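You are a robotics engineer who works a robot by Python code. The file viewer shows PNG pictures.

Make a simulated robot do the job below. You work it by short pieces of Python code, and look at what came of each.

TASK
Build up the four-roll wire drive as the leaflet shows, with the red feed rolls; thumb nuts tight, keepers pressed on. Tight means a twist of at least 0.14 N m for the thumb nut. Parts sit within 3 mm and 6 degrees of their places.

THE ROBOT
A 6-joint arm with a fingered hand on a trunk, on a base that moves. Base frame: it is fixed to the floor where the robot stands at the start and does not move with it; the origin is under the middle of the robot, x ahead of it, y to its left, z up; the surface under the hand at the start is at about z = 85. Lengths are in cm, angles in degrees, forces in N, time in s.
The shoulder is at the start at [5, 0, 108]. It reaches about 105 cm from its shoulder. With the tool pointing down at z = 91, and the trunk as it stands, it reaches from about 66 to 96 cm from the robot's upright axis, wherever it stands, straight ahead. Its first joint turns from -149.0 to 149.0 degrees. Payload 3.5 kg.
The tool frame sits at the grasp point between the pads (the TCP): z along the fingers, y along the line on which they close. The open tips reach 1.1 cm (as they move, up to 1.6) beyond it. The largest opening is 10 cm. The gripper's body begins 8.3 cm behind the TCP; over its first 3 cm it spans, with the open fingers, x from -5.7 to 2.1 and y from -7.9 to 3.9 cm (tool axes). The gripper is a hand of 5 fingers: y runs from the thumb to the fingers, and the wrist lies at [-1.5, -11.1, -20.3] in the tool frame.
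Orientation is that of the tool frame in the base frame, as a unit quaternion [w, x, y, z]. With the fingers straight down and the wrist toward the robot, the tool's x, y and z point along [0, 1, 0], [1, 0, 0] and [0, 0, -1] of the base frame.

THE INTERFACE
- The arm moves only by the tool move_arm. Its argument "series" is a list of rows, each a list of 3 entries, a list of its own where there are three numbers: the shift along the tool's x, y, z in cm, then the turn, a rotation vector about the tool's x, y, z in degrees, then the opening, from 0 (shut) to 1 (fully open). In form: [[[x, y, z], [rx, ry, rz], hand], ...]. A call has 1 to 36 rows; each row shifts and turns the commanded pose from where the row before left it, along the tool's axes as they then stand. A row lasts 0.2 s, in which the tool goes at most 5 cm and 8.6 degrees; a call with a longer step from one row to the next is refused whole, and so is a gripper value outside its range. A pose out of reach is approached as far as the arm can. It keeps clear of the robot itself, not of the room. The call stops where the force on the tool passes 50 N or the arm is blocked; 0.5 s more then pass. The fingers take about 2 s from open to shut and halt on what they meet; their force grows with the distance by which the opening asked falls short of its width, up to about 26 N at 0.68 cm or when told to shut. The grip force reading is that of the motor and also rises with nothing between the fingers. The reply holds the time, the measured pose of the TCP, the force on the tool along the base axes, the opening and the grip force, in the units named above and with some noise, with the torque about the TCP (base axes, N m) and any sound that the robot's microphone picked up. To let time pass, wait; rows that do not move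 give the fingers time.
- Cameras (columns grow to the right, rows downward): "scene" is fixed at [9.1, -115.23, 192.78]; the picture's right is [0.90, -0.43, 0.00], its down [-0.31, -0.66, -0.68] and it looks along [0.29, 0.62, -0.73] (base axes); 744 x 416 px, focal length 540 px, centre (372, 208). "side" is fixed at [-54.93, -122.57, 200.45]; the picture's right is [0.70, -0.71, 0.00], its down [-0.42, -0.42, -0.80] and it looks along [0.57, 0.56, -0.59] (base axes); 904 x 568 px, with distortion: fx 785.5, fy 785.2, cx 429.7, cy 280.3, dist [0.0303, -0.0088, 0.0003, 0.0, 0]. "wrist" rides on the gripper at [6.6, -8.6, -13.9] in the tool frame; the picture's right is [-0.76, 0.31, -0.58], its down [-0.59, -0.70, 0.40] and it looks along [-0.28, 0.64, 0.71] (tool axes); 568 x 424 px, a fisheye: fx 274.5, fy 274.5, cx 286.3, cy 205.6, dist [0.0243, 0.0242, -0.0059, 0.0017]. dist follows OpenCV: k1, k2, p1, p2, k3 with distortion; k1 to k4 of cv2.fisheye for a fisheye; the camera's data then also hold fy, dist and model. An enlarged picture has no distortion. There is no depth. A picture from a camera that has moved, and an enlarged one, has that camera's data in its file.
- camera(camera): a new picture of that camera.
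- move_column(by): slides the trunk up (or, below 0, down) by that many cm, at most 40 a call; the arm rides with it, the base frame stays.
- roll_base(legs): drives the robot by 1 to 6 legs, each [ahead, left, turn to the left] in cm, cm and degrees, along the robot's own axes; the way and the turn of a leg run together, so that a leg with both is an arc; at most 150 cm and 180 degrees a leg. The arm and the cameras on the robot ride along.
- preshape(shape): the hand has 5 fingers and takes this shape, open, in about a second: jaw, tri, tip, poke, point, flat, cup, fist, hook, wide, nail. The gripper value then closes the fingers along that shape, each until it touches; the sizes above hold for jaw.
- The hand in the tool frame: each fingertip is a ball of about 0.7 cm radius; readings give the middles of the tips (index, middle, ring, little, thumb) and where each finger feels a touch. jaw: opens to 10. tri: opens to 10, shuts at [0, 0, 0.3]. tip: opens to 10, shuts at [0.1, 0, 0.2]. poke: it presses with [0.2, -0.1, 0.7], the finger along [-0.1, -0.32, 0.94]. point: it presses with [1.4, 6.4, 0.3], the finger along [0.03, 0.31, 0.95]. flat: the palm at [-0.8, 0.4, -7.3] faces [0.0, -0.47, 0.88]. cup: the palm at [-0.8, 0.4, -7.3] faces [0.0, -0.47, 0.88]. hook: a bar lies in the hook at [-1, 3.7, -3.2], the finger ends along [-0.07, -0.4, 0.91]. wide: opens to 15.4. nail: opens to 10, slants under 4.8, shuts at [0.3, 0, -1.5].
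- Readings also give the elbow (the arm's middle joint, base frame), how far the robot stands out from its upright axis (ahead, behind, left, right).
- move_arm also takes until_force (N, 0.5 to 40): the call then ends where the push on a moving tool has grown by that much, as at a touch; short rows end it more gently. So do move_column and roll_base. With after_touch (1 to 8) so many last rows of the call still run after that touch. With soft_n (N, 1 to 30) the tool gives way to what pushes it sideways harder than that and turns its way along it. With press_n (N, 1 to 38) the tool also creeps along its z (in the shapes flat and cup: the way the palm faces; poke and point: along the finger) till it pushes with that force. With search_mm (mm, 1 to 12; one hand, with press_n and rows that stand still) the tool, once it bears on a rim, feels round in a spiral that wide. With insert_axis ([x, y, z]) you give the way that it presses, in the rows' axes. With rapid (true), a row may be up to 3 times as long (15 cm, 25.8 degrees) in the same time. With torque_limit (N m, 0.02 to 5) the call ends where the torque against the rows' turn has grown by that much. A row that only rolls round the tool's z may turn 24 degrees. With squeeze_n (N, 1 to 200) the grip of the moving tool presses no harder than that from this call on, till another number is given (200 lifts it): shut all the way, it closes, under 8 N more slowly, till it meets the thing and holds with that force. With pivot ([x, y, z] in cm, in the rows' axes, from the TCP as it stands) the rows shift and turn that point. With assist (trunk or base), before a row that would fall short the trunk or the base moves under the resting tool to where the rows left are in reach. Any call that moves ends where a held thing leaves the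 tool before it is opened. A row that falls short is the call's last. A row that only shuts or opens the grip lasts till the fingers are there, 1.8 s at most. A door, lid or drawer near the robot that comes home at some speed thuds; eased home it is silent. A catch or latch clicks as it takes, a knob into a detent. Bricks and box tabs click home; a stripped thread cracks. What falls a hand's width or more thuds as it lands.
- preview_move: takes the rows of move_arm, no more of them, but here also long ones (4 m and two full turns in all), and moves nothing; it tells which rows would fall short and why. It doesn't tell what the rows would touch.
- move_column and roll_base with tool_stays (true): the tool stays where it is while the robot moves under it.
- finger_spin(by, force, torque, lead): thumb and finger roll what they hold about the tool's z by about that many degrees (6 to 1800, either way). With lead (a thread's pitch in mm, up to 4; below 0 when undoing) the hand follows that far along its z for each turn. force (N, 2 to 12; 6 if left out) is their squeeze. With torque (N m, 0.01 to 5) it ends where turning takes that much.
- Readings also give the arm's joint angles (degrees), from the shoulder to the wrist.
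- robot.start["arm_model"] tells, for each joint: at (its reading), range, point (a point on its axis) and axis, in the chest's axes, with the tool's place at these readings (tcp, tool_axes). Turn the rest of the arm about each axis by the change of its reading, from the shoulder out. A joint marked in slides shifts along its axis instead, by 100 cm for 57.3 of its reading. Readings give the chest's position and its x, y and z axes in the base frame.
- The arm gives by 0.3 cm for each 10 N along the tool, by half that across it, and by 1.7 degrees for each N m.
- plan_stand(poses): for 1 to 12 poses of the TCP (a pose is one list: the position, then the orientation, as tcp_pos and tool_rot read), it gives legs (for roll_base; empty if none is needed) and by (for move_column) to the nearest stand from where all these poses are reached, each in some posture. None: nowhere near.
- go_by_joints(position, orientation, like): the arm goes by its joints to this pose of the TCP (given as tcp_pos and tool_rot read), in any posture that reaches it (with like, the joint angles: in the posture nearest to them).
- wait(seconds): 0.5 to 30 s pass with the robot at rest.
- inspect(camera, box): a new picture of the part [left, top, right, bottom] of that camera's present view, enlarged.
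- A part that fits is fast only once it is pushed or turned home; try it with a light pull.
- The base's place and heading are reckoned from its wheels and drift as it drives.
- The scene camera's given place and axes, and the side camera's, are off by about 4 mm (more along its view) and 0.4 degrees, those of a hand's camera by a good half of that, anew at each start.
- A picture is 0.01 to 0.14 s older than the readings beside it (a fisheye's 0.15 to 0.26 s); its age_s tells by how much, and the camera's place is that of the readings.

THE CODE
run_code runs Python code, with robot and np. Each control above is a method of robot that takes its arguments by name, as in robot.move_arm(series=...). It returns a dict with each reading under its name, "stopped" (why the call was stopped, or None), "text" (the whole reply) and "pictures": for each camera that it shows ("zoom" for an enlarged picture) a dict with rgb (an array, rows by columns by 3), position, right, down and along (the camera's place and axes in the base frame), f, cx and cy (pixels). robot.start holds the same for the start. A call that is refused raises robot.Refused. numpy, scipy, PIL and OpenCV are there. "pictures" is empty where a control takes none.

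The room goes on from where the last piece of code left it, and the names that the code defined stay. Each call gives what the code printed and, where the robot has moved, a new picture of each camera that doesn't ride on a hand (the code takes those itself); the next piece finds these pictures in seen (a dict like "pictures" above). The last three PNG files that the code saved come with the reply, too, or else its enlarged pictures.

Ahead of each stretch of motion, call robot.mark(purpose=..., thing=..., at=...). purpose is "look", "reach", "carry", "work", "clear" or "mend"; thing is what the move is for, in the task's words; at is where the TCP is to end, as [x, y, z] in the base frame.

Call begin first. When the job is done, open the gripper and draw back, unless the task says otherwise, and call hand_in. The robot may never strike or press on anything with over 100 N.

Request:
begin()

```text
The code runs in /workdir/runs/start0.
t: 0.0
tcp_pos: [73.61, -9.53, 120.55]
tool_rot: [0.001, 0.707, 0.707, -0.001]
force: [-0.8, 0.4, 0.7]
ft_torque: [0.01, -0.05, 0.0]
gripper_width: 9.99
gripper_force: 0.0
shape: jaw
fingertips: [[0.61, 5.56, -0.01], [-1.06, 5.72, 0.41], [-2.78, 5.71, 0.08], [-4.22, 5.34, -2.04], [-0.04, -5.72, 0.26]]
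joint angles: [10.9, 119.3, 0.0, 11.0, 6.6, -82.8, -9.6]
elbow: [53.88, -9.51, 135.98]
trunk travel left (down, up): [-57.5, 13.5]
robot x, y, heading: [-0.17, 0.36, -0.1]
stands out: [80.7, 31.0, 31.0, 31.0]
chest position: [-0.11, -0.04, 107.94]
chest axes: [[1.0, 0.0, 0.0006], [0.0, 1.0, -0.0004], [-0.0006, 0.0004, 1.0]]
at 0 s; pictures: scene, side
```

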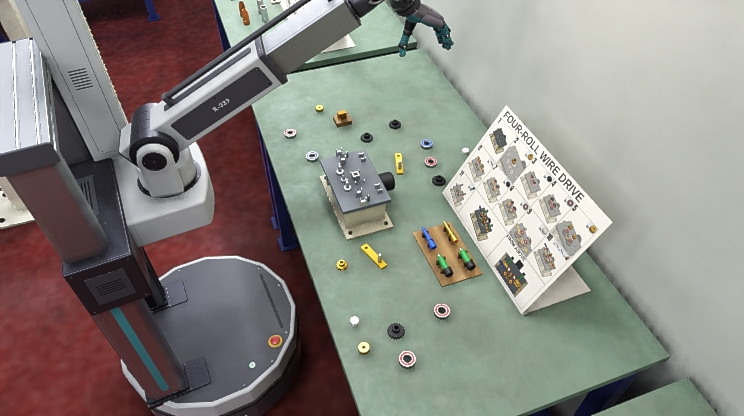

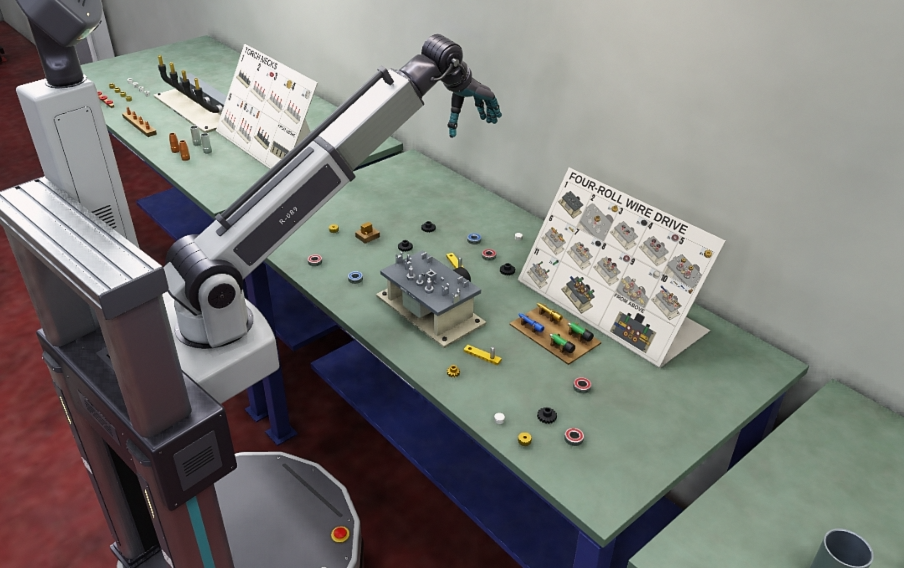

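```python
import numpy as np, cv2, json
from PIL import Image
print(robot.start.keys())
print(robot.start['arm_model'])
def save(r,name,k='zoom'):
    Image.fromarray(r['pictures'][k]['rgb']).save(name)
r=robot.inspect(camera='side',box=[510,160,735,370]); save(r,'a.png'); print(r['pictures']['zoom']['rgb'].shape, r['text'])
r=robot.inspect(camera='scene',box=[435,100,620,320]); save(r,'b.png')
r=robot.camera(camera='wrist'); save(r,'c.png','wrist'); print(r['text'])
print({k:v for k,v in r['pictures']['wrist'].items() if k!='rgb'})
```

```text
dict_keys(['stopped', 'text', 't', 'tcp_pos', 'tool_rot', 'force', 'ft_torque', 'gripper_width', 'gripper_force', 'shape', 'fingertips', 'joint angles', 'elbow', 'trunk travel left (down, up)', 'robot x, y, heading', 'stands out', 'chest position', 'chest axes', 'pictures', 'arm_model'])
{'at': [10.88, 119.26, 0.0, 10.97, 6.58, -82.81, -9.56], 'range': [[-147.0, 147.0], [38.0, 138.0], [0.0, 0.0], [0.0, 19.0], [-164.0, 164.0], [-115.0, 115.0], [-172.0, 172.0]], 'point': [[5.05, -0.04, -12.97], [5.06, -0.04, 0.03], [35.91, -5.98, 17.6], [54.04, -9.47, 27.93], [54.04, -9.47, 27.93], [62.61, -11.12, 32.81], [66.52, -11.12, 27.62]], 'axis': [[-0.0006, 0.0004, -1.0], [-0.1888, -0.982, -0.0003], [0.0, 0.0, 0.0], [0.857, -0.1649, 0.4882], [0.857, -0.1649, 0.4882], [-0.1327, -0.9861, -0.1002], [0.6014, 0.0003, -0.799]], 'slides': [False, False, False, True, False, False, False], 'tcp': [73.72, -9.61, 12.51], 'tool_axes': [[0.0, 1.0, 0.0004], [1.0, 0.0, -0.0006], [-0.0006, 0.0004, -1.0]]}
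(571, 904, 3) 2.72 times; it has an f, cx and cy of its own
taken
{'position': array([ 65.09,  -3.  , 134.36]), 'right': array([ 0.3062, -0.7564,  0.5781]), 'down': array([-0.7029, -0.5891, -0.3987]), 'along': array([ 0.6421, -0.2842, -0.712 ]), 'f': 274.5, 'cx': 286.3, 'cy': 205.6, 'fy': 274.5, 'dist': array([ 0.0243,  0.0242, -0.0059,  0.0017]), 'model': 'fisheye', 'age_s': 0.193}
at 0 s; pictures: a.png, b.png, c.png
```

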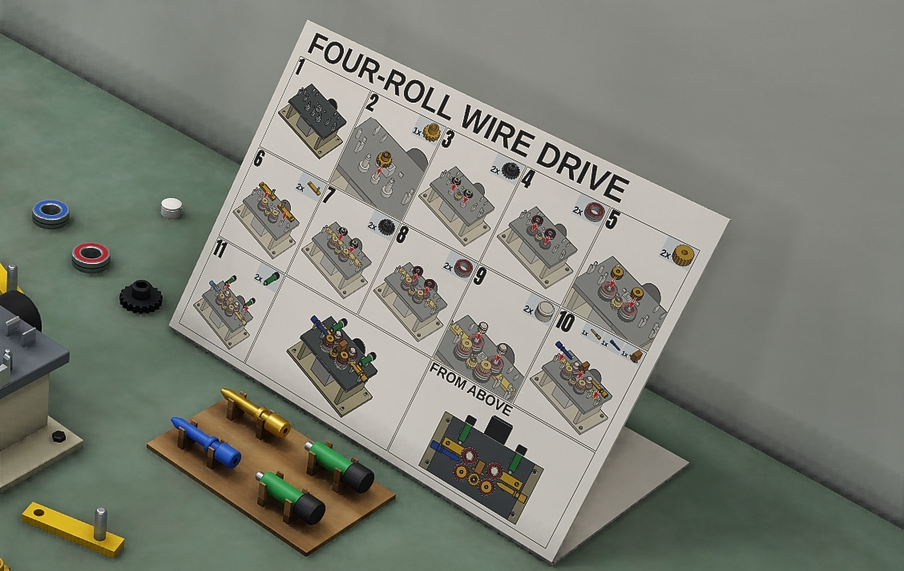

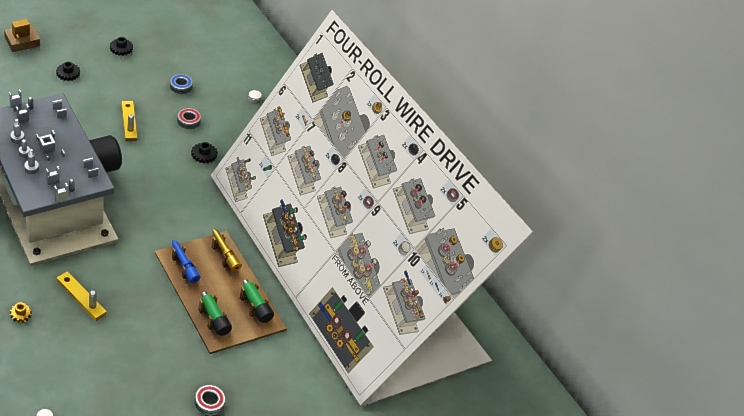

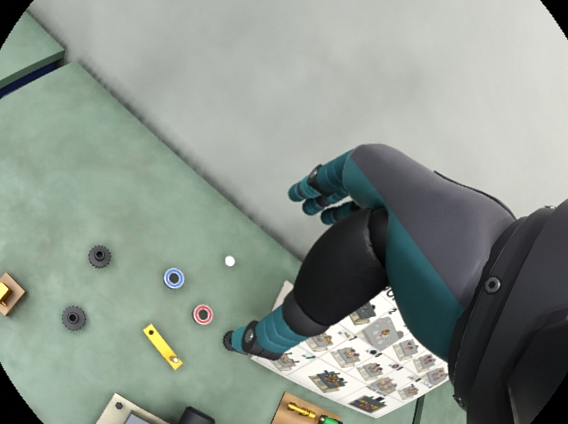

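```python
r=robot.inspect(camera='side',box=[540,180,650,250]); save(r,'a.png'); print(r['text'])
r=robot.inspect(camera='side',box=[615,210,725,300]); save(r,'b.png'); print(r['text'])
r=robot.inspect(camera='side',box=[520,215,630,300]); save(r,'c.png'); print(r['text'])
```

```text
8.15 times; it has an f, cx and cy of its own
6.35 times; it has an f, cx and cy of its own
6.71 times; it has an f, cx and cy of its own
at 0 s; pictures: a.png, b.png, c.png
```

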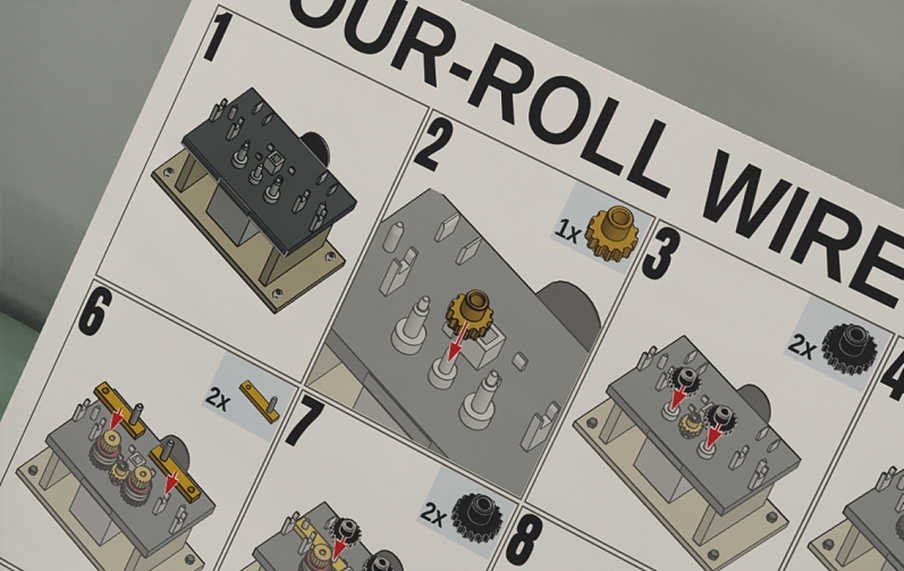

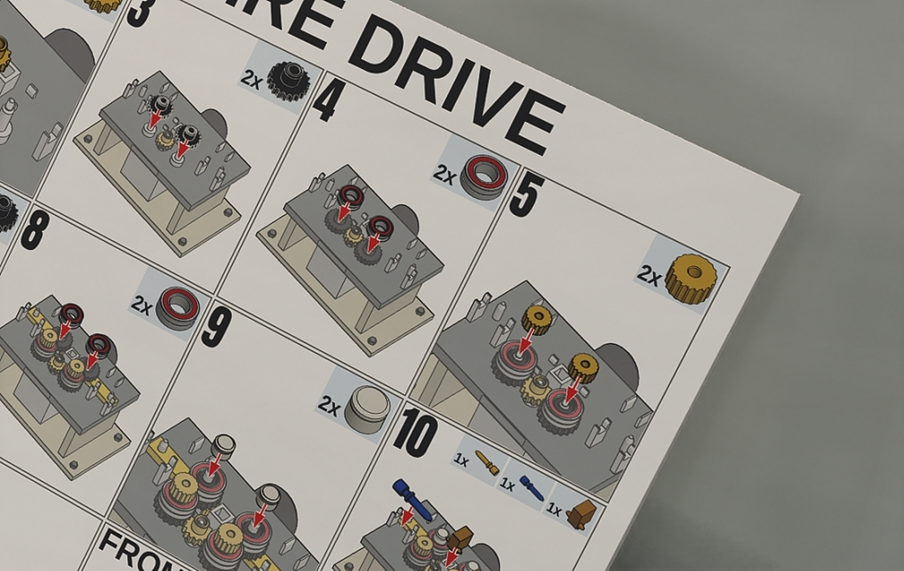

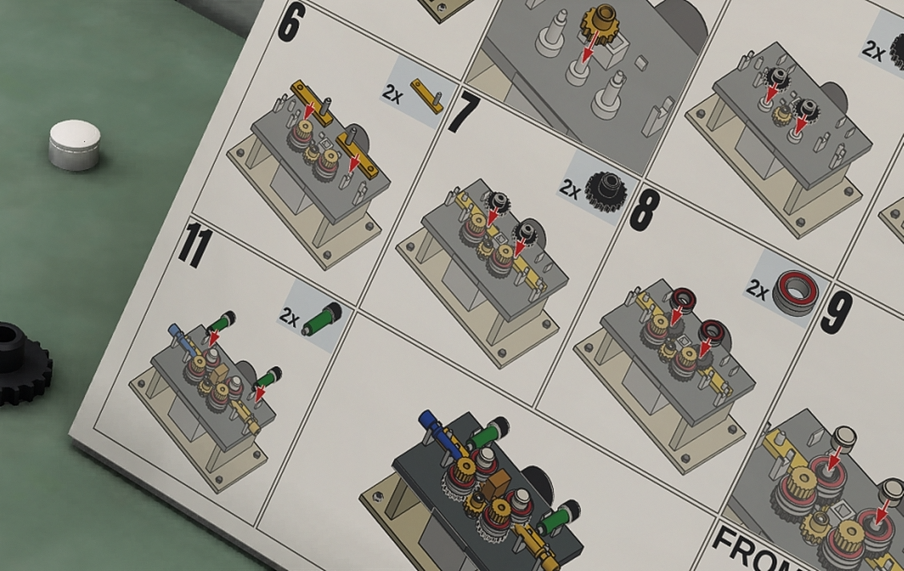

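```python
r=robot.inspect(camera='side',box=[600,295,680,360]); save(r,'a.png'); print(r['text'])
r=robot.inspect(camera='side',box=[635,270,715,330]); save(r,'b.png'); print(r['text'])
r=robot.inspect(camera='side',box=[520,250,610,320]); save(r,'c.png'); print(r['text'])
```

```text
8.78 times; it has an f, cx and cy of its own
9.53 times; it has an f, cx and cy of its own
8.15 times; it has an f, cx and cy of its own
at 0 s; pictures: a.png, b.png, c.png
```

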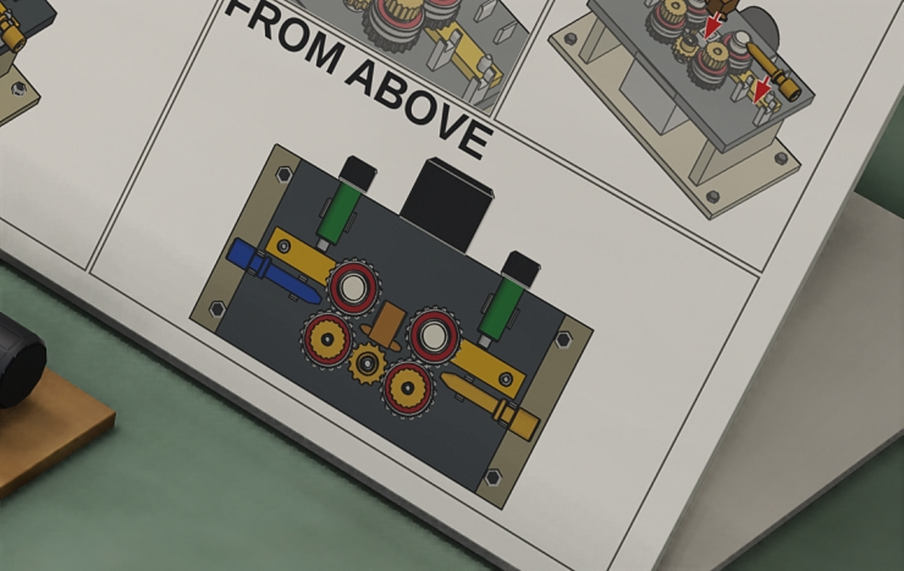

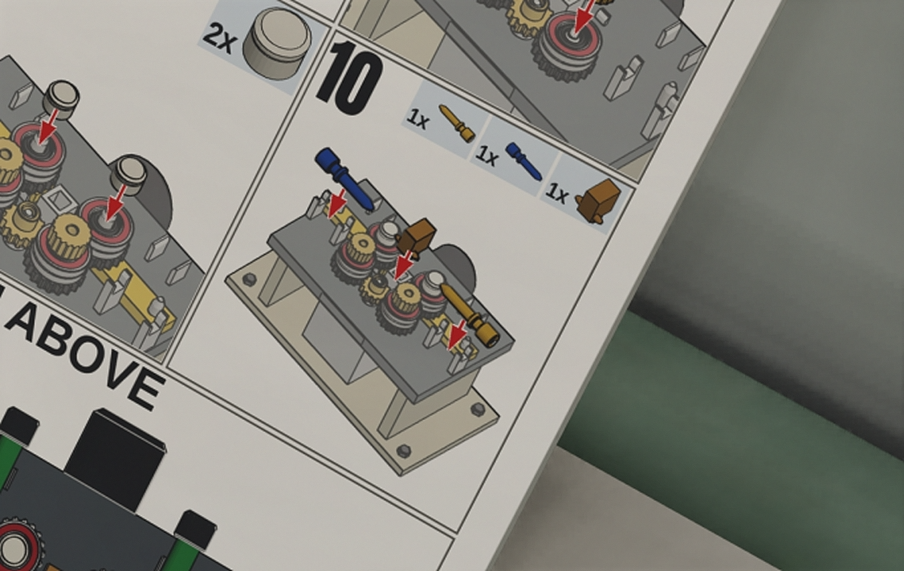

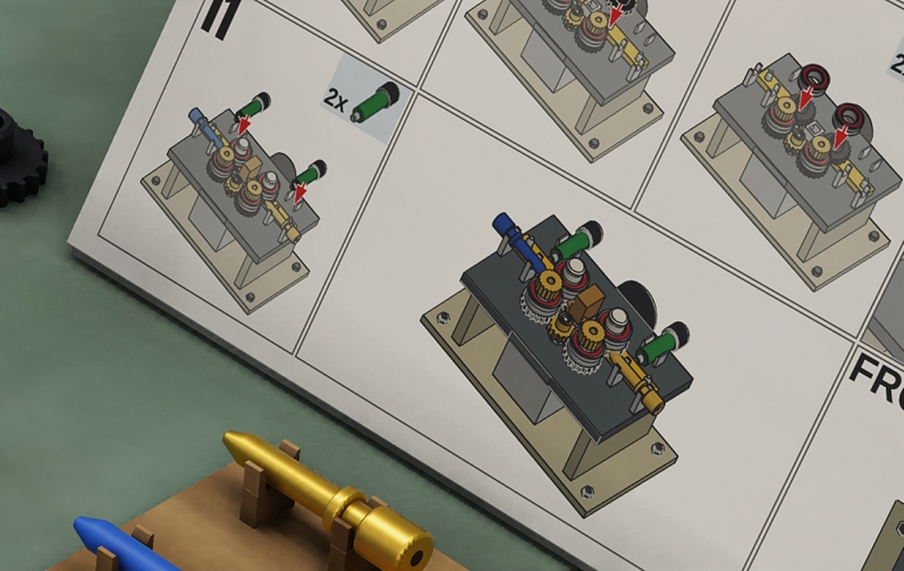

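```python
r=robot.inspect(camera='side',box=[370,240,500,350]); save(r,'a.png'); print(r['text'])
r=robot.inspect(camera='scene',box=[305,140,415,245]); save(r,'b.png'); print(r['text'])
r=robot.inspect(camera='side',box=[295,205,535,300]); save(r,'c.png'); print(r['text'])
```

```text
5.18 times; it has an f, cx and cy of its own
3.96 times; it has an f, cx and cy of its own
3.77 times; it has an f, cx and cy of its own
at 0 s; pictures: a.png, b.png, c.png
```

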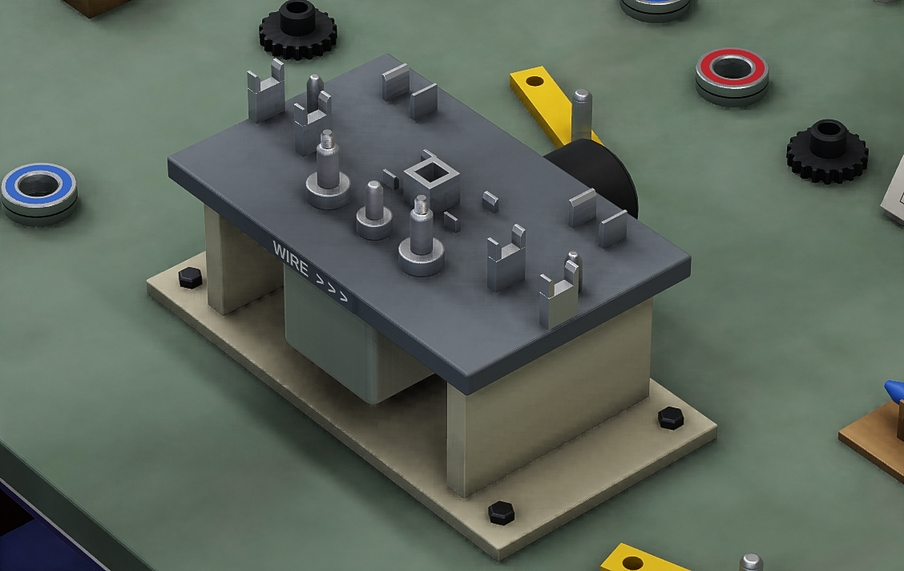

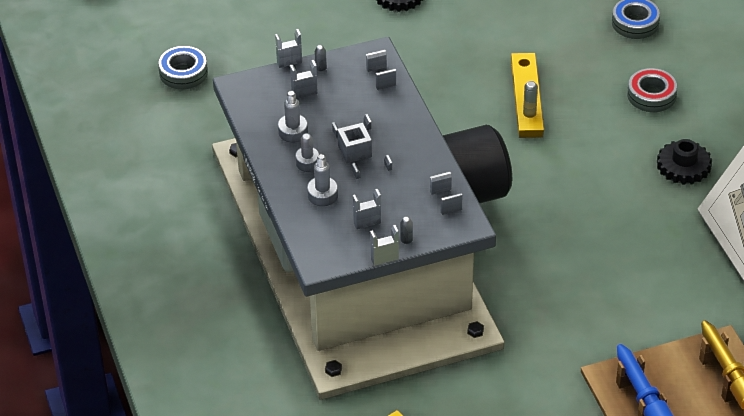

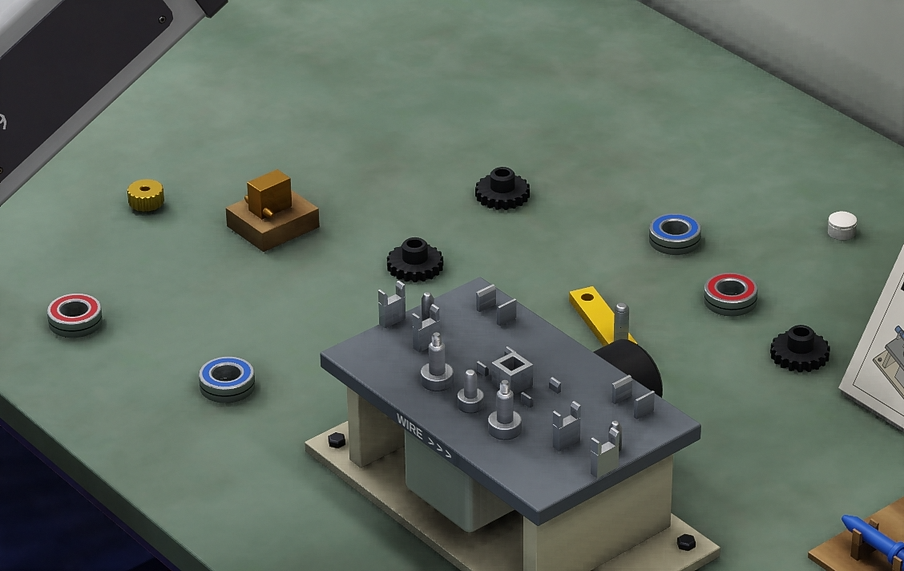

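```python
r=robot.inspect(camera='side',box=[435,335,605,455]); save(r,'a.png'); print(r['text'])
r=robot.inspect(camera='side',box=[500,290,610,370]); save(r,'b.png'); print(r['text'])
r=robot.inspect(camera='scene',box=[325,215,495,375]); save(r,'c.png'); print(r['text'])
```

```text
4.76 times; it has an f, cx and cy of its own
7.13 times; it has an f, cx and cy of its own
2.60 times; it has an f, cx and cy of its own
at 0 s; pictures: a.png, b.png, c.png
```

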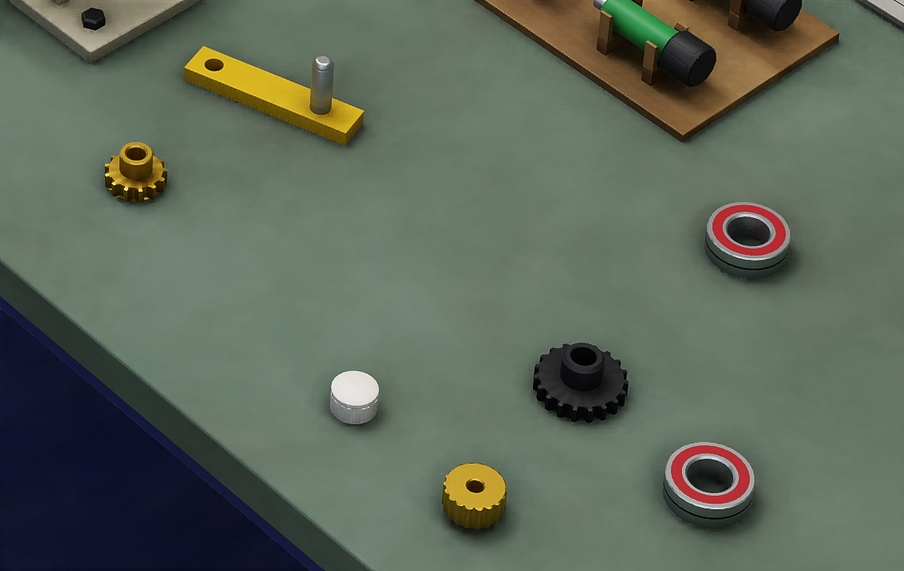

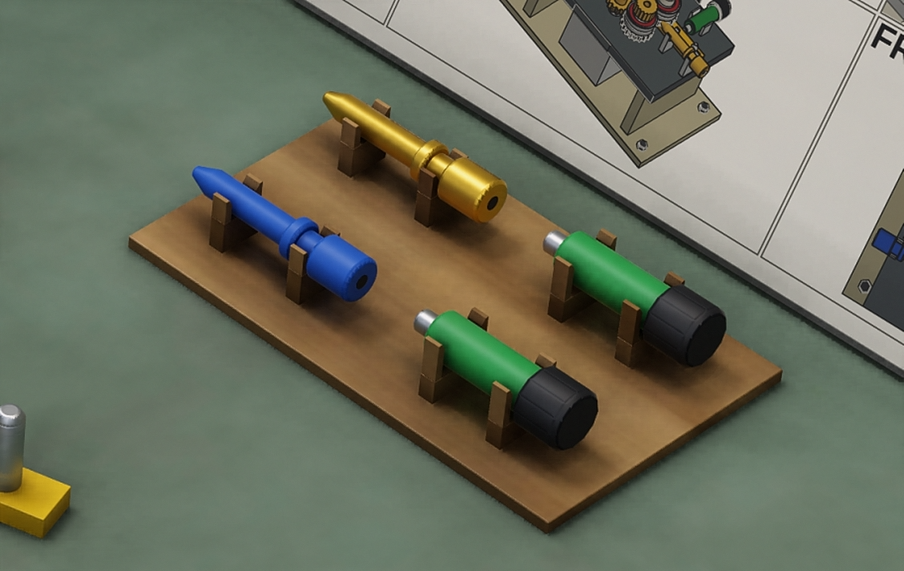

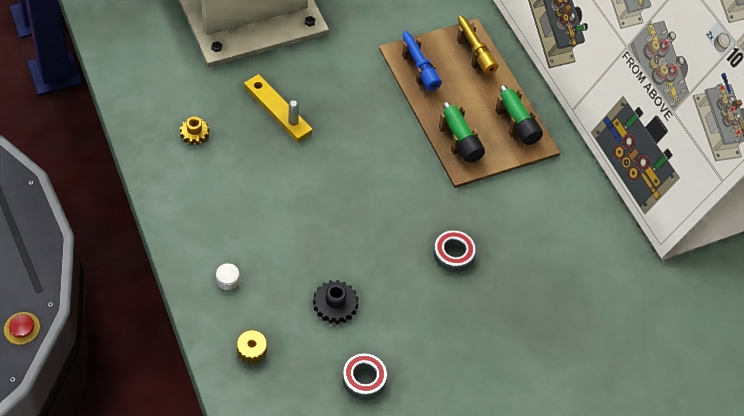

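```python
from scipy.spatial.transform import Rotation as Rot
from scipy.optimize import least_squares
np.set_printoptions(precision=2,suppress=True,linewidth=160)
def camR(p): return np.array([p['right'],p['down'],p['along']],float)
def ray(p,uv):
    K=np.array([[p['f'],0,p['cx']],[0,p.get('fy',p['f']),p['cy']],[0,0,1.]])
    pt=np.array([[uv]],float)
    if p.get('model')=='fisheye': n=cv2.fisheye.undistortPoints(pt,K,np.array(p['dist'],float))[0,0]
    elif p.get('dist') is not None: n=cv2.undistortPoints(pt,K,np.array(p['dist'],float))[0,0]
    else: n=np.array([(uv[0]-p['cx'])/p['f'],(uv[1]-p['cy'])/p.get('fy',p['f'])])
    d=camR(p).T@np.array([n[0],n[1],1.]); return np.array(p['position'],float),d/np.linalg.norm(d)
def proj(p,X):
    X=np.atleast_2d(np.array(X,float)); c=(X-p['position'])@camR(p).T
    K=np.array([[p['f'],0,p['cx']],[0,p.get('fy',p['f']),p['cy']],[0,0,1.]])
    if p.get('model')=='fisheye': u=cv2.fisheye.projectPoints(c[None],np.zeros(3),np.zeros(3),K,np.array(p['dist'],float))[0][0]
    elif p.get('dist') is not None: u=cv2.projectPoints(c,np.zeros(3),np.zeros(3),K,np.array(p['dist'],float))[0][:,0]
    else: u=np.c_[c[:,0]/c[:,2]*K[0,0]+K[0,2],c[:,1]/c[:,2]*K[1,1]+K[1,2]]
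    return u
def onz(p,uv,z):
    o,d=ray(p,uv); return o+d*(z-o[2])/d[2]
def tri(rays):
    A=np.zeros((3,3));b=np.zeros(3)
    for o,d in rays:
        M=np.eye(3)-np.outer(d,d);A+=M;b+=M@o
    X=np.linalg.solve(A,b)
    return X,[np.linalg.norm(np.cross(X-o,d)) for o,d in rays]
S0=robot.start['pictures']['scene'];D0=robot.start['pictures']['side']
for p in (S0,D0): print({k:v for k,v in p.items() if k!='rgb'})
print({k:v for k,v in r['pictures']['zoom'].items() if k!='rgb'})
pairs={'nutA':((319.5,107),(333.5,227.5)),'rollA':((290,132),(315,258.5)),'blue1':((312,155),(355,275.5)),'blue2':((426.5,143),(474.5,236.5)),
'rollB':((431,161),(489,253)),'gearA':((395,121.5),(428.5,223.5)),'gearB':((367,134.5),(405,242)),'gearC':((438.5,177.5),(507.5,265.5)),
'keepA':((466,150),(518.5,235)),'guide':((342,113),(366.5,225)),'pinion':((341.5,262),(453.5,367.5)),'keepB':((354.5,319.5),(499.5,416)),'nutB':((363.7,346),(525,437)),
'gearD':((396,327.5),(547.5,410)),'rollC':((442,310),(582.5,383)),'rollD':((407,358),(574.5,435)),'stud0':((349,174.5),(420,275.5))}
for k,(a,b) in pairs.items():
    X,e=tri([ray(S0,a),ray(D0,b)]); print(k,X,np.round(e,2))
```

```text
{'position': array([   9.1 , -115.23,  192.78]), 'right': array([ 0.9 , -0.43,  0.  ]), 'down': array([-0.31, -0.66, -0.68]), 'along': array([ 0.29,  0.62, -0.73]), 'f': 540.4, 'cx': 372.0, 'cy': 208.0, 'age_s': 0.017}
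{'position': array([ -54.93, -122.57,  200.45]), 'right': array([ 0.7 , -0.71,  0.  ]), 'down': array([-0.42, -0.42, -0.8 ]), 'along': array([ 0.57,  0.56, -0.59]), 'f': 785.5, 'cx': 429.7, 'cy': 280.3, 'fy': 785.2, 'dist': array([ 0.03, -0.01,  0.  ,  0.  ,  0.  ]), 'model': 'radial', 'age_s': 0.029}
{'position': array([   9.1 , -115.23,  192.78]), 'right': array([ 0.9 , -0.43,  0.  ]), 'down': array([-0.31, -0.66, -0.68]), 'along': array([ 0.29,  0.62, -0.73]), 'f': 1405.0, 'cx': 273.2, 'cy': -18.2, 'age_s': 0.017}
nutA [56.23 23.68 84.98] [0.64 0.64]
rollA [42.99 15.2  85.32] [0.6 0.6]
blue1 [45.36  2.33 85.18] [0.55 0.55]
blue2 [78.75 -7.9  85.72] [0.4 0.4]
rollB [ 76.26 -15.15  85.14] [0.46 0.46]
gearA [74.8   5.46 85.78] [0.48 0.48]
gearB [64.12  3.66 85.59] [0.45 0.45]
gearC [ 74.04 -23.17  86.24] [0.44 0.44]
keepA [ 88.48 -15.09  84.93] [0.39 0.39]
guide [60.44 14.57 87.67] [0.39 0.39]
pinion [ 37.36 -38.75  85.81] [0.51 0.51]
keepB [ 33.69 -54.77  85.42] [0.47 0.47]
nutB [ 32.72 -61.95  85.68] [0.56 0.56]
gearD [ 41.04 -61.04  86.21] [0.45 0.45]
rollC [ 52.91 -61.17  85.57] [0.42 0.42]
rollD [ 40.   -68.41  85.48] [0.52 0.52]
stud0 [ 48.93 -17.38  92.98] [0.2 0.2]
at 0 s; pictures: none, as the robot has not moved
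```

```python
import time
from PIL import ImageDraw
def zoom(cam,box,n=1):
    acc=None
    for i in range(n):
        r=robot.inspect(camera=cam,box=[float(b) for b in box]); p=dict(r['pictures']['zoom'])
        acc=p['rgb'].astype(float) if acc is None else acc+p['rgb']
    p['rgb']=(acc/n+.5).astype(np.uint8); p['cam']=cam; p['read']=r
    return p
def crop(p,box,s):
    l,t,rr,b=[int(round(v)) for v in box]
    M=np.array([[s,0,(-l+.5)*s-.5],[0,s,(-t+.5)*s-.5]],float)
    q=dict(p); q['rgb']=cv2.warpAffine(p['rgb'],M,(int((rr-l)*s),int((b-t)*s)),flags=cv2.INTER_CUBIC)
    q['f']=p['f']*s; q['cx']=p['cx']*s+M[0,2]; q['cy']=p['cy']*s+M[1,2]
    if 'fy' in p: q['fy']=p['fy']*s
    return q
def grid(img,step=50):
    im=Image.fromarray(img).convert('RGB'); d=ImageDraw.Draw(im)
    for x in range(0,im.width,step):
        for y in range(0,im.height,step):
            d.line([x-2,y,x+2,y],fill=(255,0,255)); d.line([x,y-2,x,y+2],fill=(255,0,255))
    for x in range(0,im.width,step*2): d.text((x+2,2),str(x),fill=(255,255,0))
    for y in range(0,im.height,step*2): d.text((2,y+2),str(y),fill=(255,255,0))
    return im
t0=time.time()
Zd=zoom('side',[378,245,485,312],4); Zs=zoom('scene',[315,145,400,215],4)
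print(time.time()-t0)
for p in (Zd,Zs): print({k:v for k,v in p.items() if k not in('rgb','read')}, p['rgb'].shape)
print(Zd['read'].keys(), Zd['read'].get('t'))
Zd2=crop(Zd,[0,0,904,571],1.5); Zs2=crop(Zs,[100,0,650,416],2.2)
grid(Zd2['rgb']).save('a.png'); grid(Zs2['rgb']).save('b.png')
```

```text
4.433263778686523
{'position': array([ -54.93, -122.57,  200.45]), 'right': array([ 0.7 , -0.71,  0.  ]), 'down': array([-0.42, -0.42, -0.8 ]), 'along': array([ 0.57,  0.56, -0.59]), 'f': 6636.9, 'cx': 436.8, 'cy': 300.4, 'age_s': 0.029, 'cam': 'side'} (571, 904, 3)
{'position': array([   9.1 , -115.23,  192.78]), 'right': array([ 0.9 , -0.43,  0.  ]), 'down': array([-0.31, -0.66, -0.68]), 'along': array([ 0.29,  0.62, -0.73]), 'f': 3211.3, 'cx': 458.2, 'cy': 374.4, 'age_s': 0.017, 'cam': 'scene'} (416, 744, 3)
dict_keys(['stopped', 'text', '8.45 times; it has an f, cx and cy of its own', 'pictures']) None
at 0 s; pictures: a.png, b.png
```

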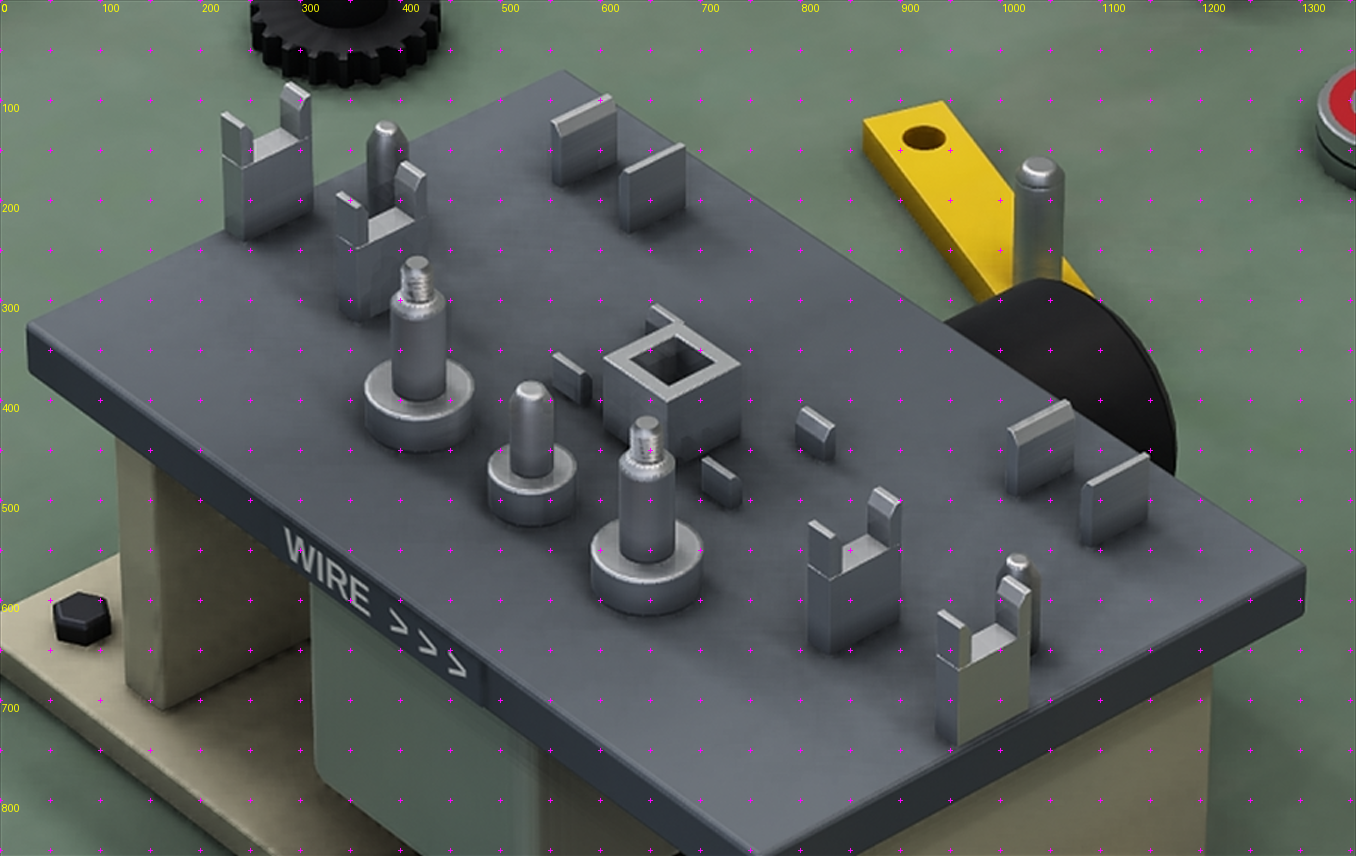

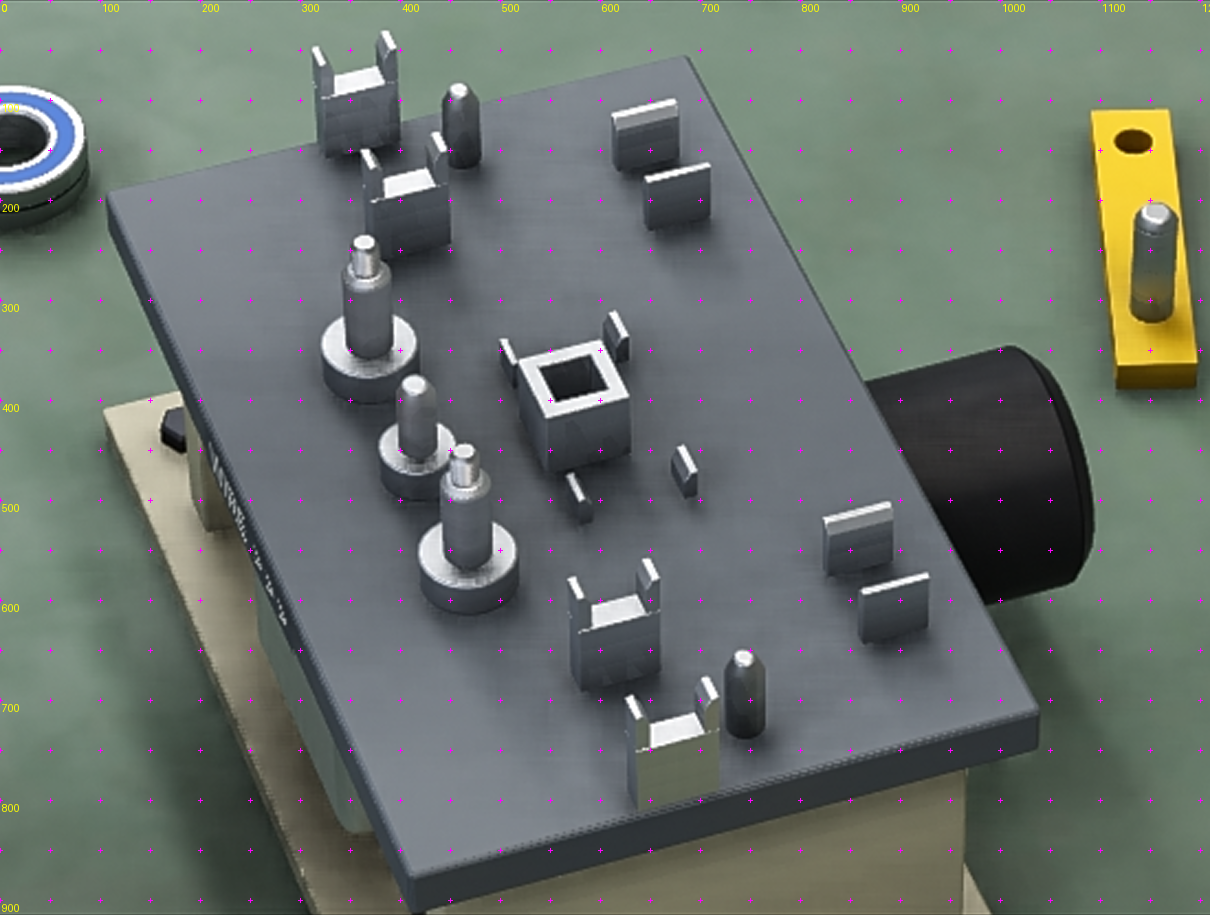

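```python
rough={k:tri([ray(S0,a),ray(D0,b)])[0] for k,(a,b) in pairs.items()}
def zoomat(cam,X,half=3.0,size=300,n=2):
    P={'scene':S0,'side':D0}[cam]; u=proj(P,X)[0]
    W,H=(744,416) if cam=='scene' else (904,568)
    w,h=W/12,H/12
    l=min(max(u[0]-w,0),W-2*w); t=min(max(u[1]-h,0),H-2*h)
    p=zoom(cam,[l,t,l+2*w,t+2*h],n)
    return cropat(p,X,half,size)
def cropat(p,X,half=3.0,size=300):
    c=proj(p,X)[0]; dist=(np.array(X)-p['position'])@p['along']; hp=half*p['f']/dist
    s=size/(2*hp)
    M=np.array([[s,0,size/2-s*c[0]],[0,s,size/2-s*c[1]]],float)
    q=dict(p); q['rgb']=cv2.warpAffine(p['rgb'],M,(size,size),flags=cv2.INTER_CUBIC)
    q['f']=p['f']*s; q['cx']=p['cx']*s+M[0,2]; q['cy']=p['cy']*s+M[1,2]
    if 'fy' in p: q['fy']=p['fy']*s
    return q
PZ={}
for k in rough:
    if k=='stud0': continue
    PZ[k]=(zoomat('scene',rough[k]-[0,0,.5],2.6),zoomat('side',rough[k]-[0,0,.5],2.6))
def mosaic(ims,cols,labels=None):
    w,h=ims[0].size; rows=(len(ims)+cols-1)//cols
    M=Image.new('RGB',(w*cols,h*rows))
    for i,im in enumerate(ims):
        if labels: ImageDraw.Draw(im).text((5,h-14),labels[i],fill=(255,255,255))
        M.paste(im,((i%cols)*w,(i//cols)*h))
    return M
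ks=list(PZ)
for j,name in enumerate(['a.png','b.png']):
    kk=ks[j*8:(j+1)*8]
    mosaic([grid(p['rgb']) for k in kk for p in PZ[k]],4,[k for k in kk for p in (0,1)]).save(name)
```

```text
at 0 s; pictures: a.png, b.png
```

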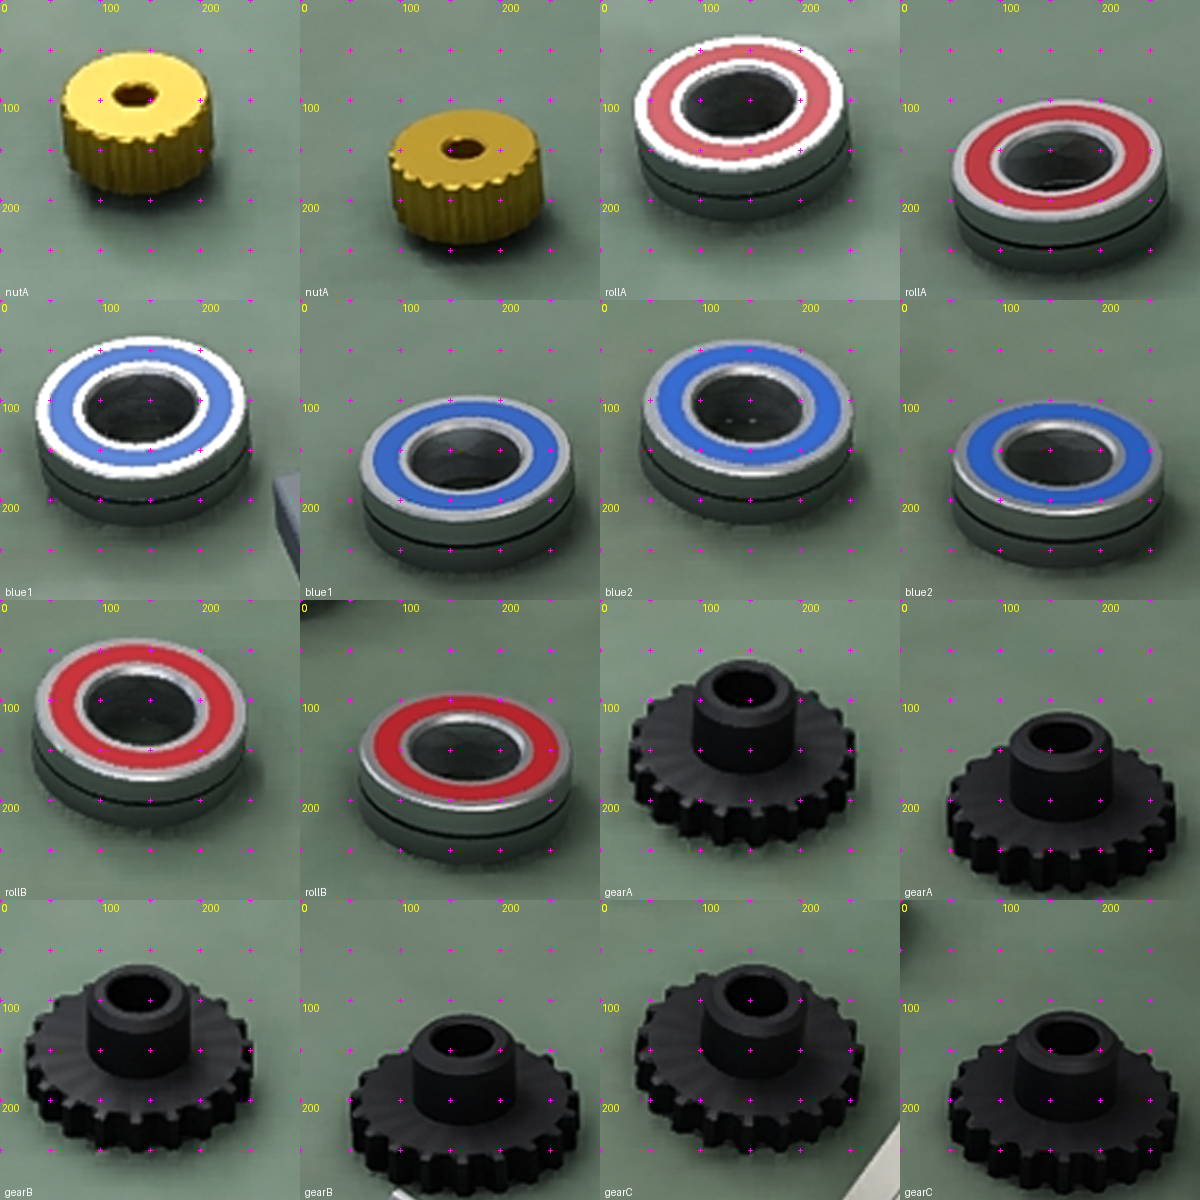

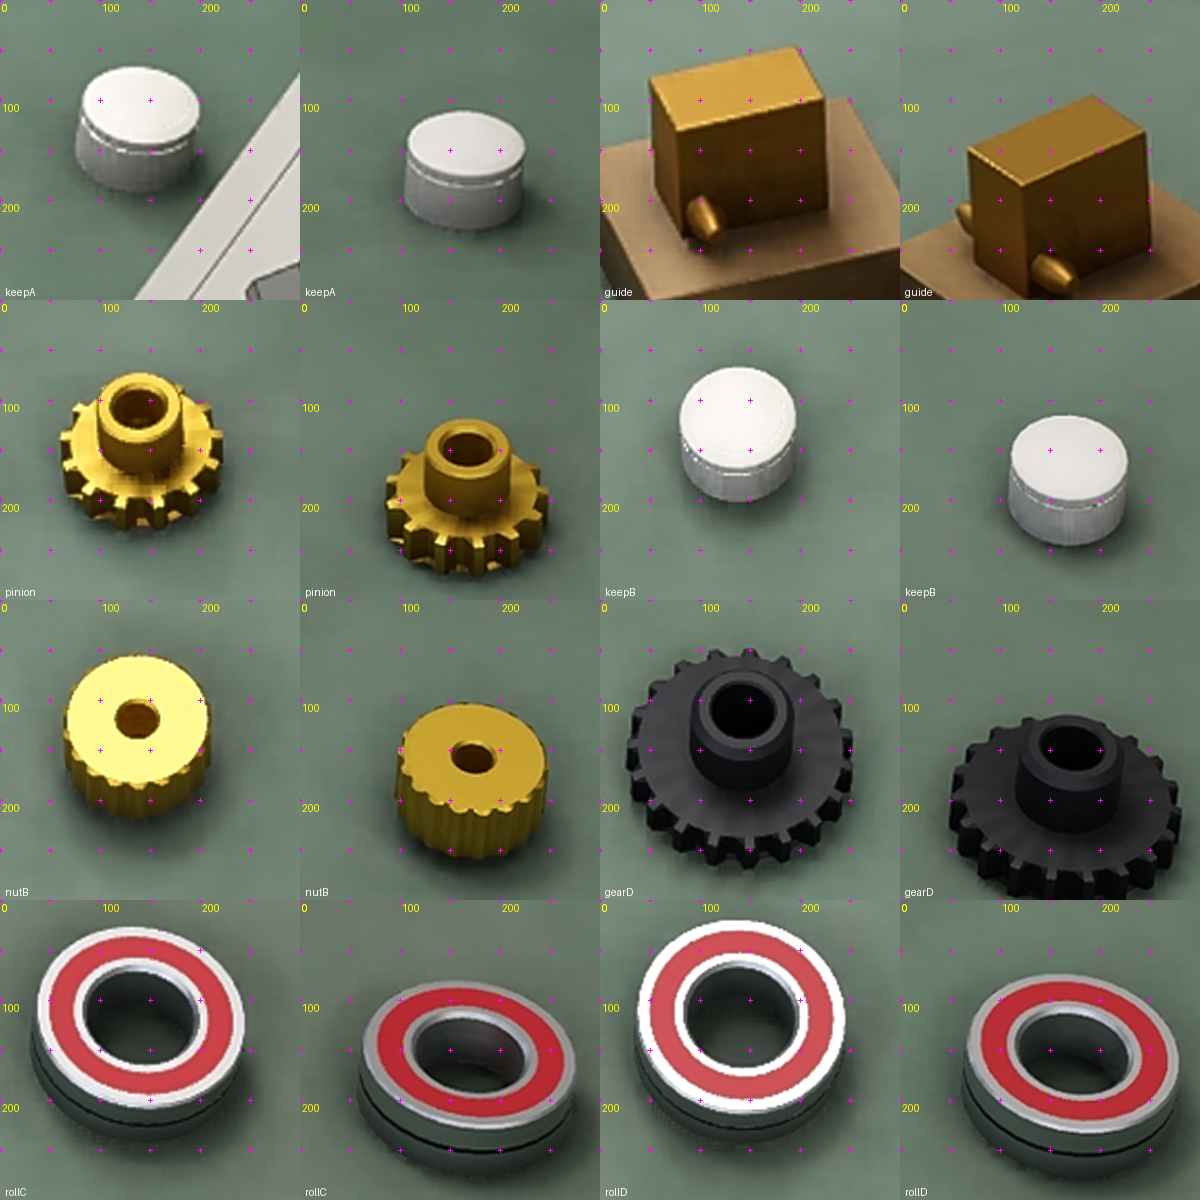

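```python
def Rq(q): return Rot.from_quat([q[1],q[2],q[3],q[0]]).as_matrix()
def qR(R):
    q=Rot.from_matrix(R).as_quat(); return [q[3],q[0],q[1],q[2]]
st=robot.start
T0=np.array(st['tcp_pos']);R0=Rq(st['tool_rot']); tips0=T0+np.array(st['fingertips'])@R0.T
print(tips0)
def circ(im,p,X,r,col=(255,0,0),n=None):
    d=ImageDraw.Draw(im); X=np.array(X,float)
    if n is None: n=X-p['position']
    n=np.array(n,float);n/=np.linalg.norm(n); a=np.cross(n,[0.3,0.5,0.1]);a/=np.linalg.norm(a);b=np.cross(n,a)
    th=np.linspace(0,2*np.pi,49); u=proj(p,X+r*(np.outer(np.cos(th),a)+np.outer(np.sin(th),b)))
    d.line([tuple(v) for v in u],fill=col)
Hs=zoom('scene',[370,0,494,69],3); Hd=zoom('side',[420,65,530,145],3)
ims=[]
for p in (Hs,Hd):
    q=cropat(p,T0+[0,-1,2],8.5,750); im=grid(q['rgb'])
    for t in tips0: circ(im,q,t,.7)
    ims.append(im)
    p['q']=q
mosaic(ims,2).save('a.png')
W0=robot.camera(camera='wrist')['pictures']['wrist']
Wz=zoom('wrist',[0,160,330,424],3)
print({k:v for k,v in Wz.items() if k not in('rgb','read')}, Wz['rgb'].shape)
Wz2=crop(Wz,[0,0,568,424],2.4)
im=grid(Wz2['rgb'])
for t in tips0: circ(im,Wz2,t,.7)
im.save('b.png')
```

```text
[[ 79.17  -8.92 120.56]
 [ 79.33 -10.59 120.14]
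 [ 79.32 -12.31 120.48]
 [ 78.95 -13.74 122.6 ]
 [ 67.89  -9.57 120.29]]
{'position': array([ 65.09,  -3.  , 134.36]), 'right': array([ 0.31, -0.76,  0.58]), 'down': array([-0.7 , -0.59, -0.4 ]), 'along': array([ 0.64, -0.28, -0.71]), 'f': 237.2, 'cx': 508.4, 'cy': 59.2, 'age_s': 0.193, 'cam': 'wrist'} (568, 568, 3)
at 0 s; pictures: a.png, b.png
```

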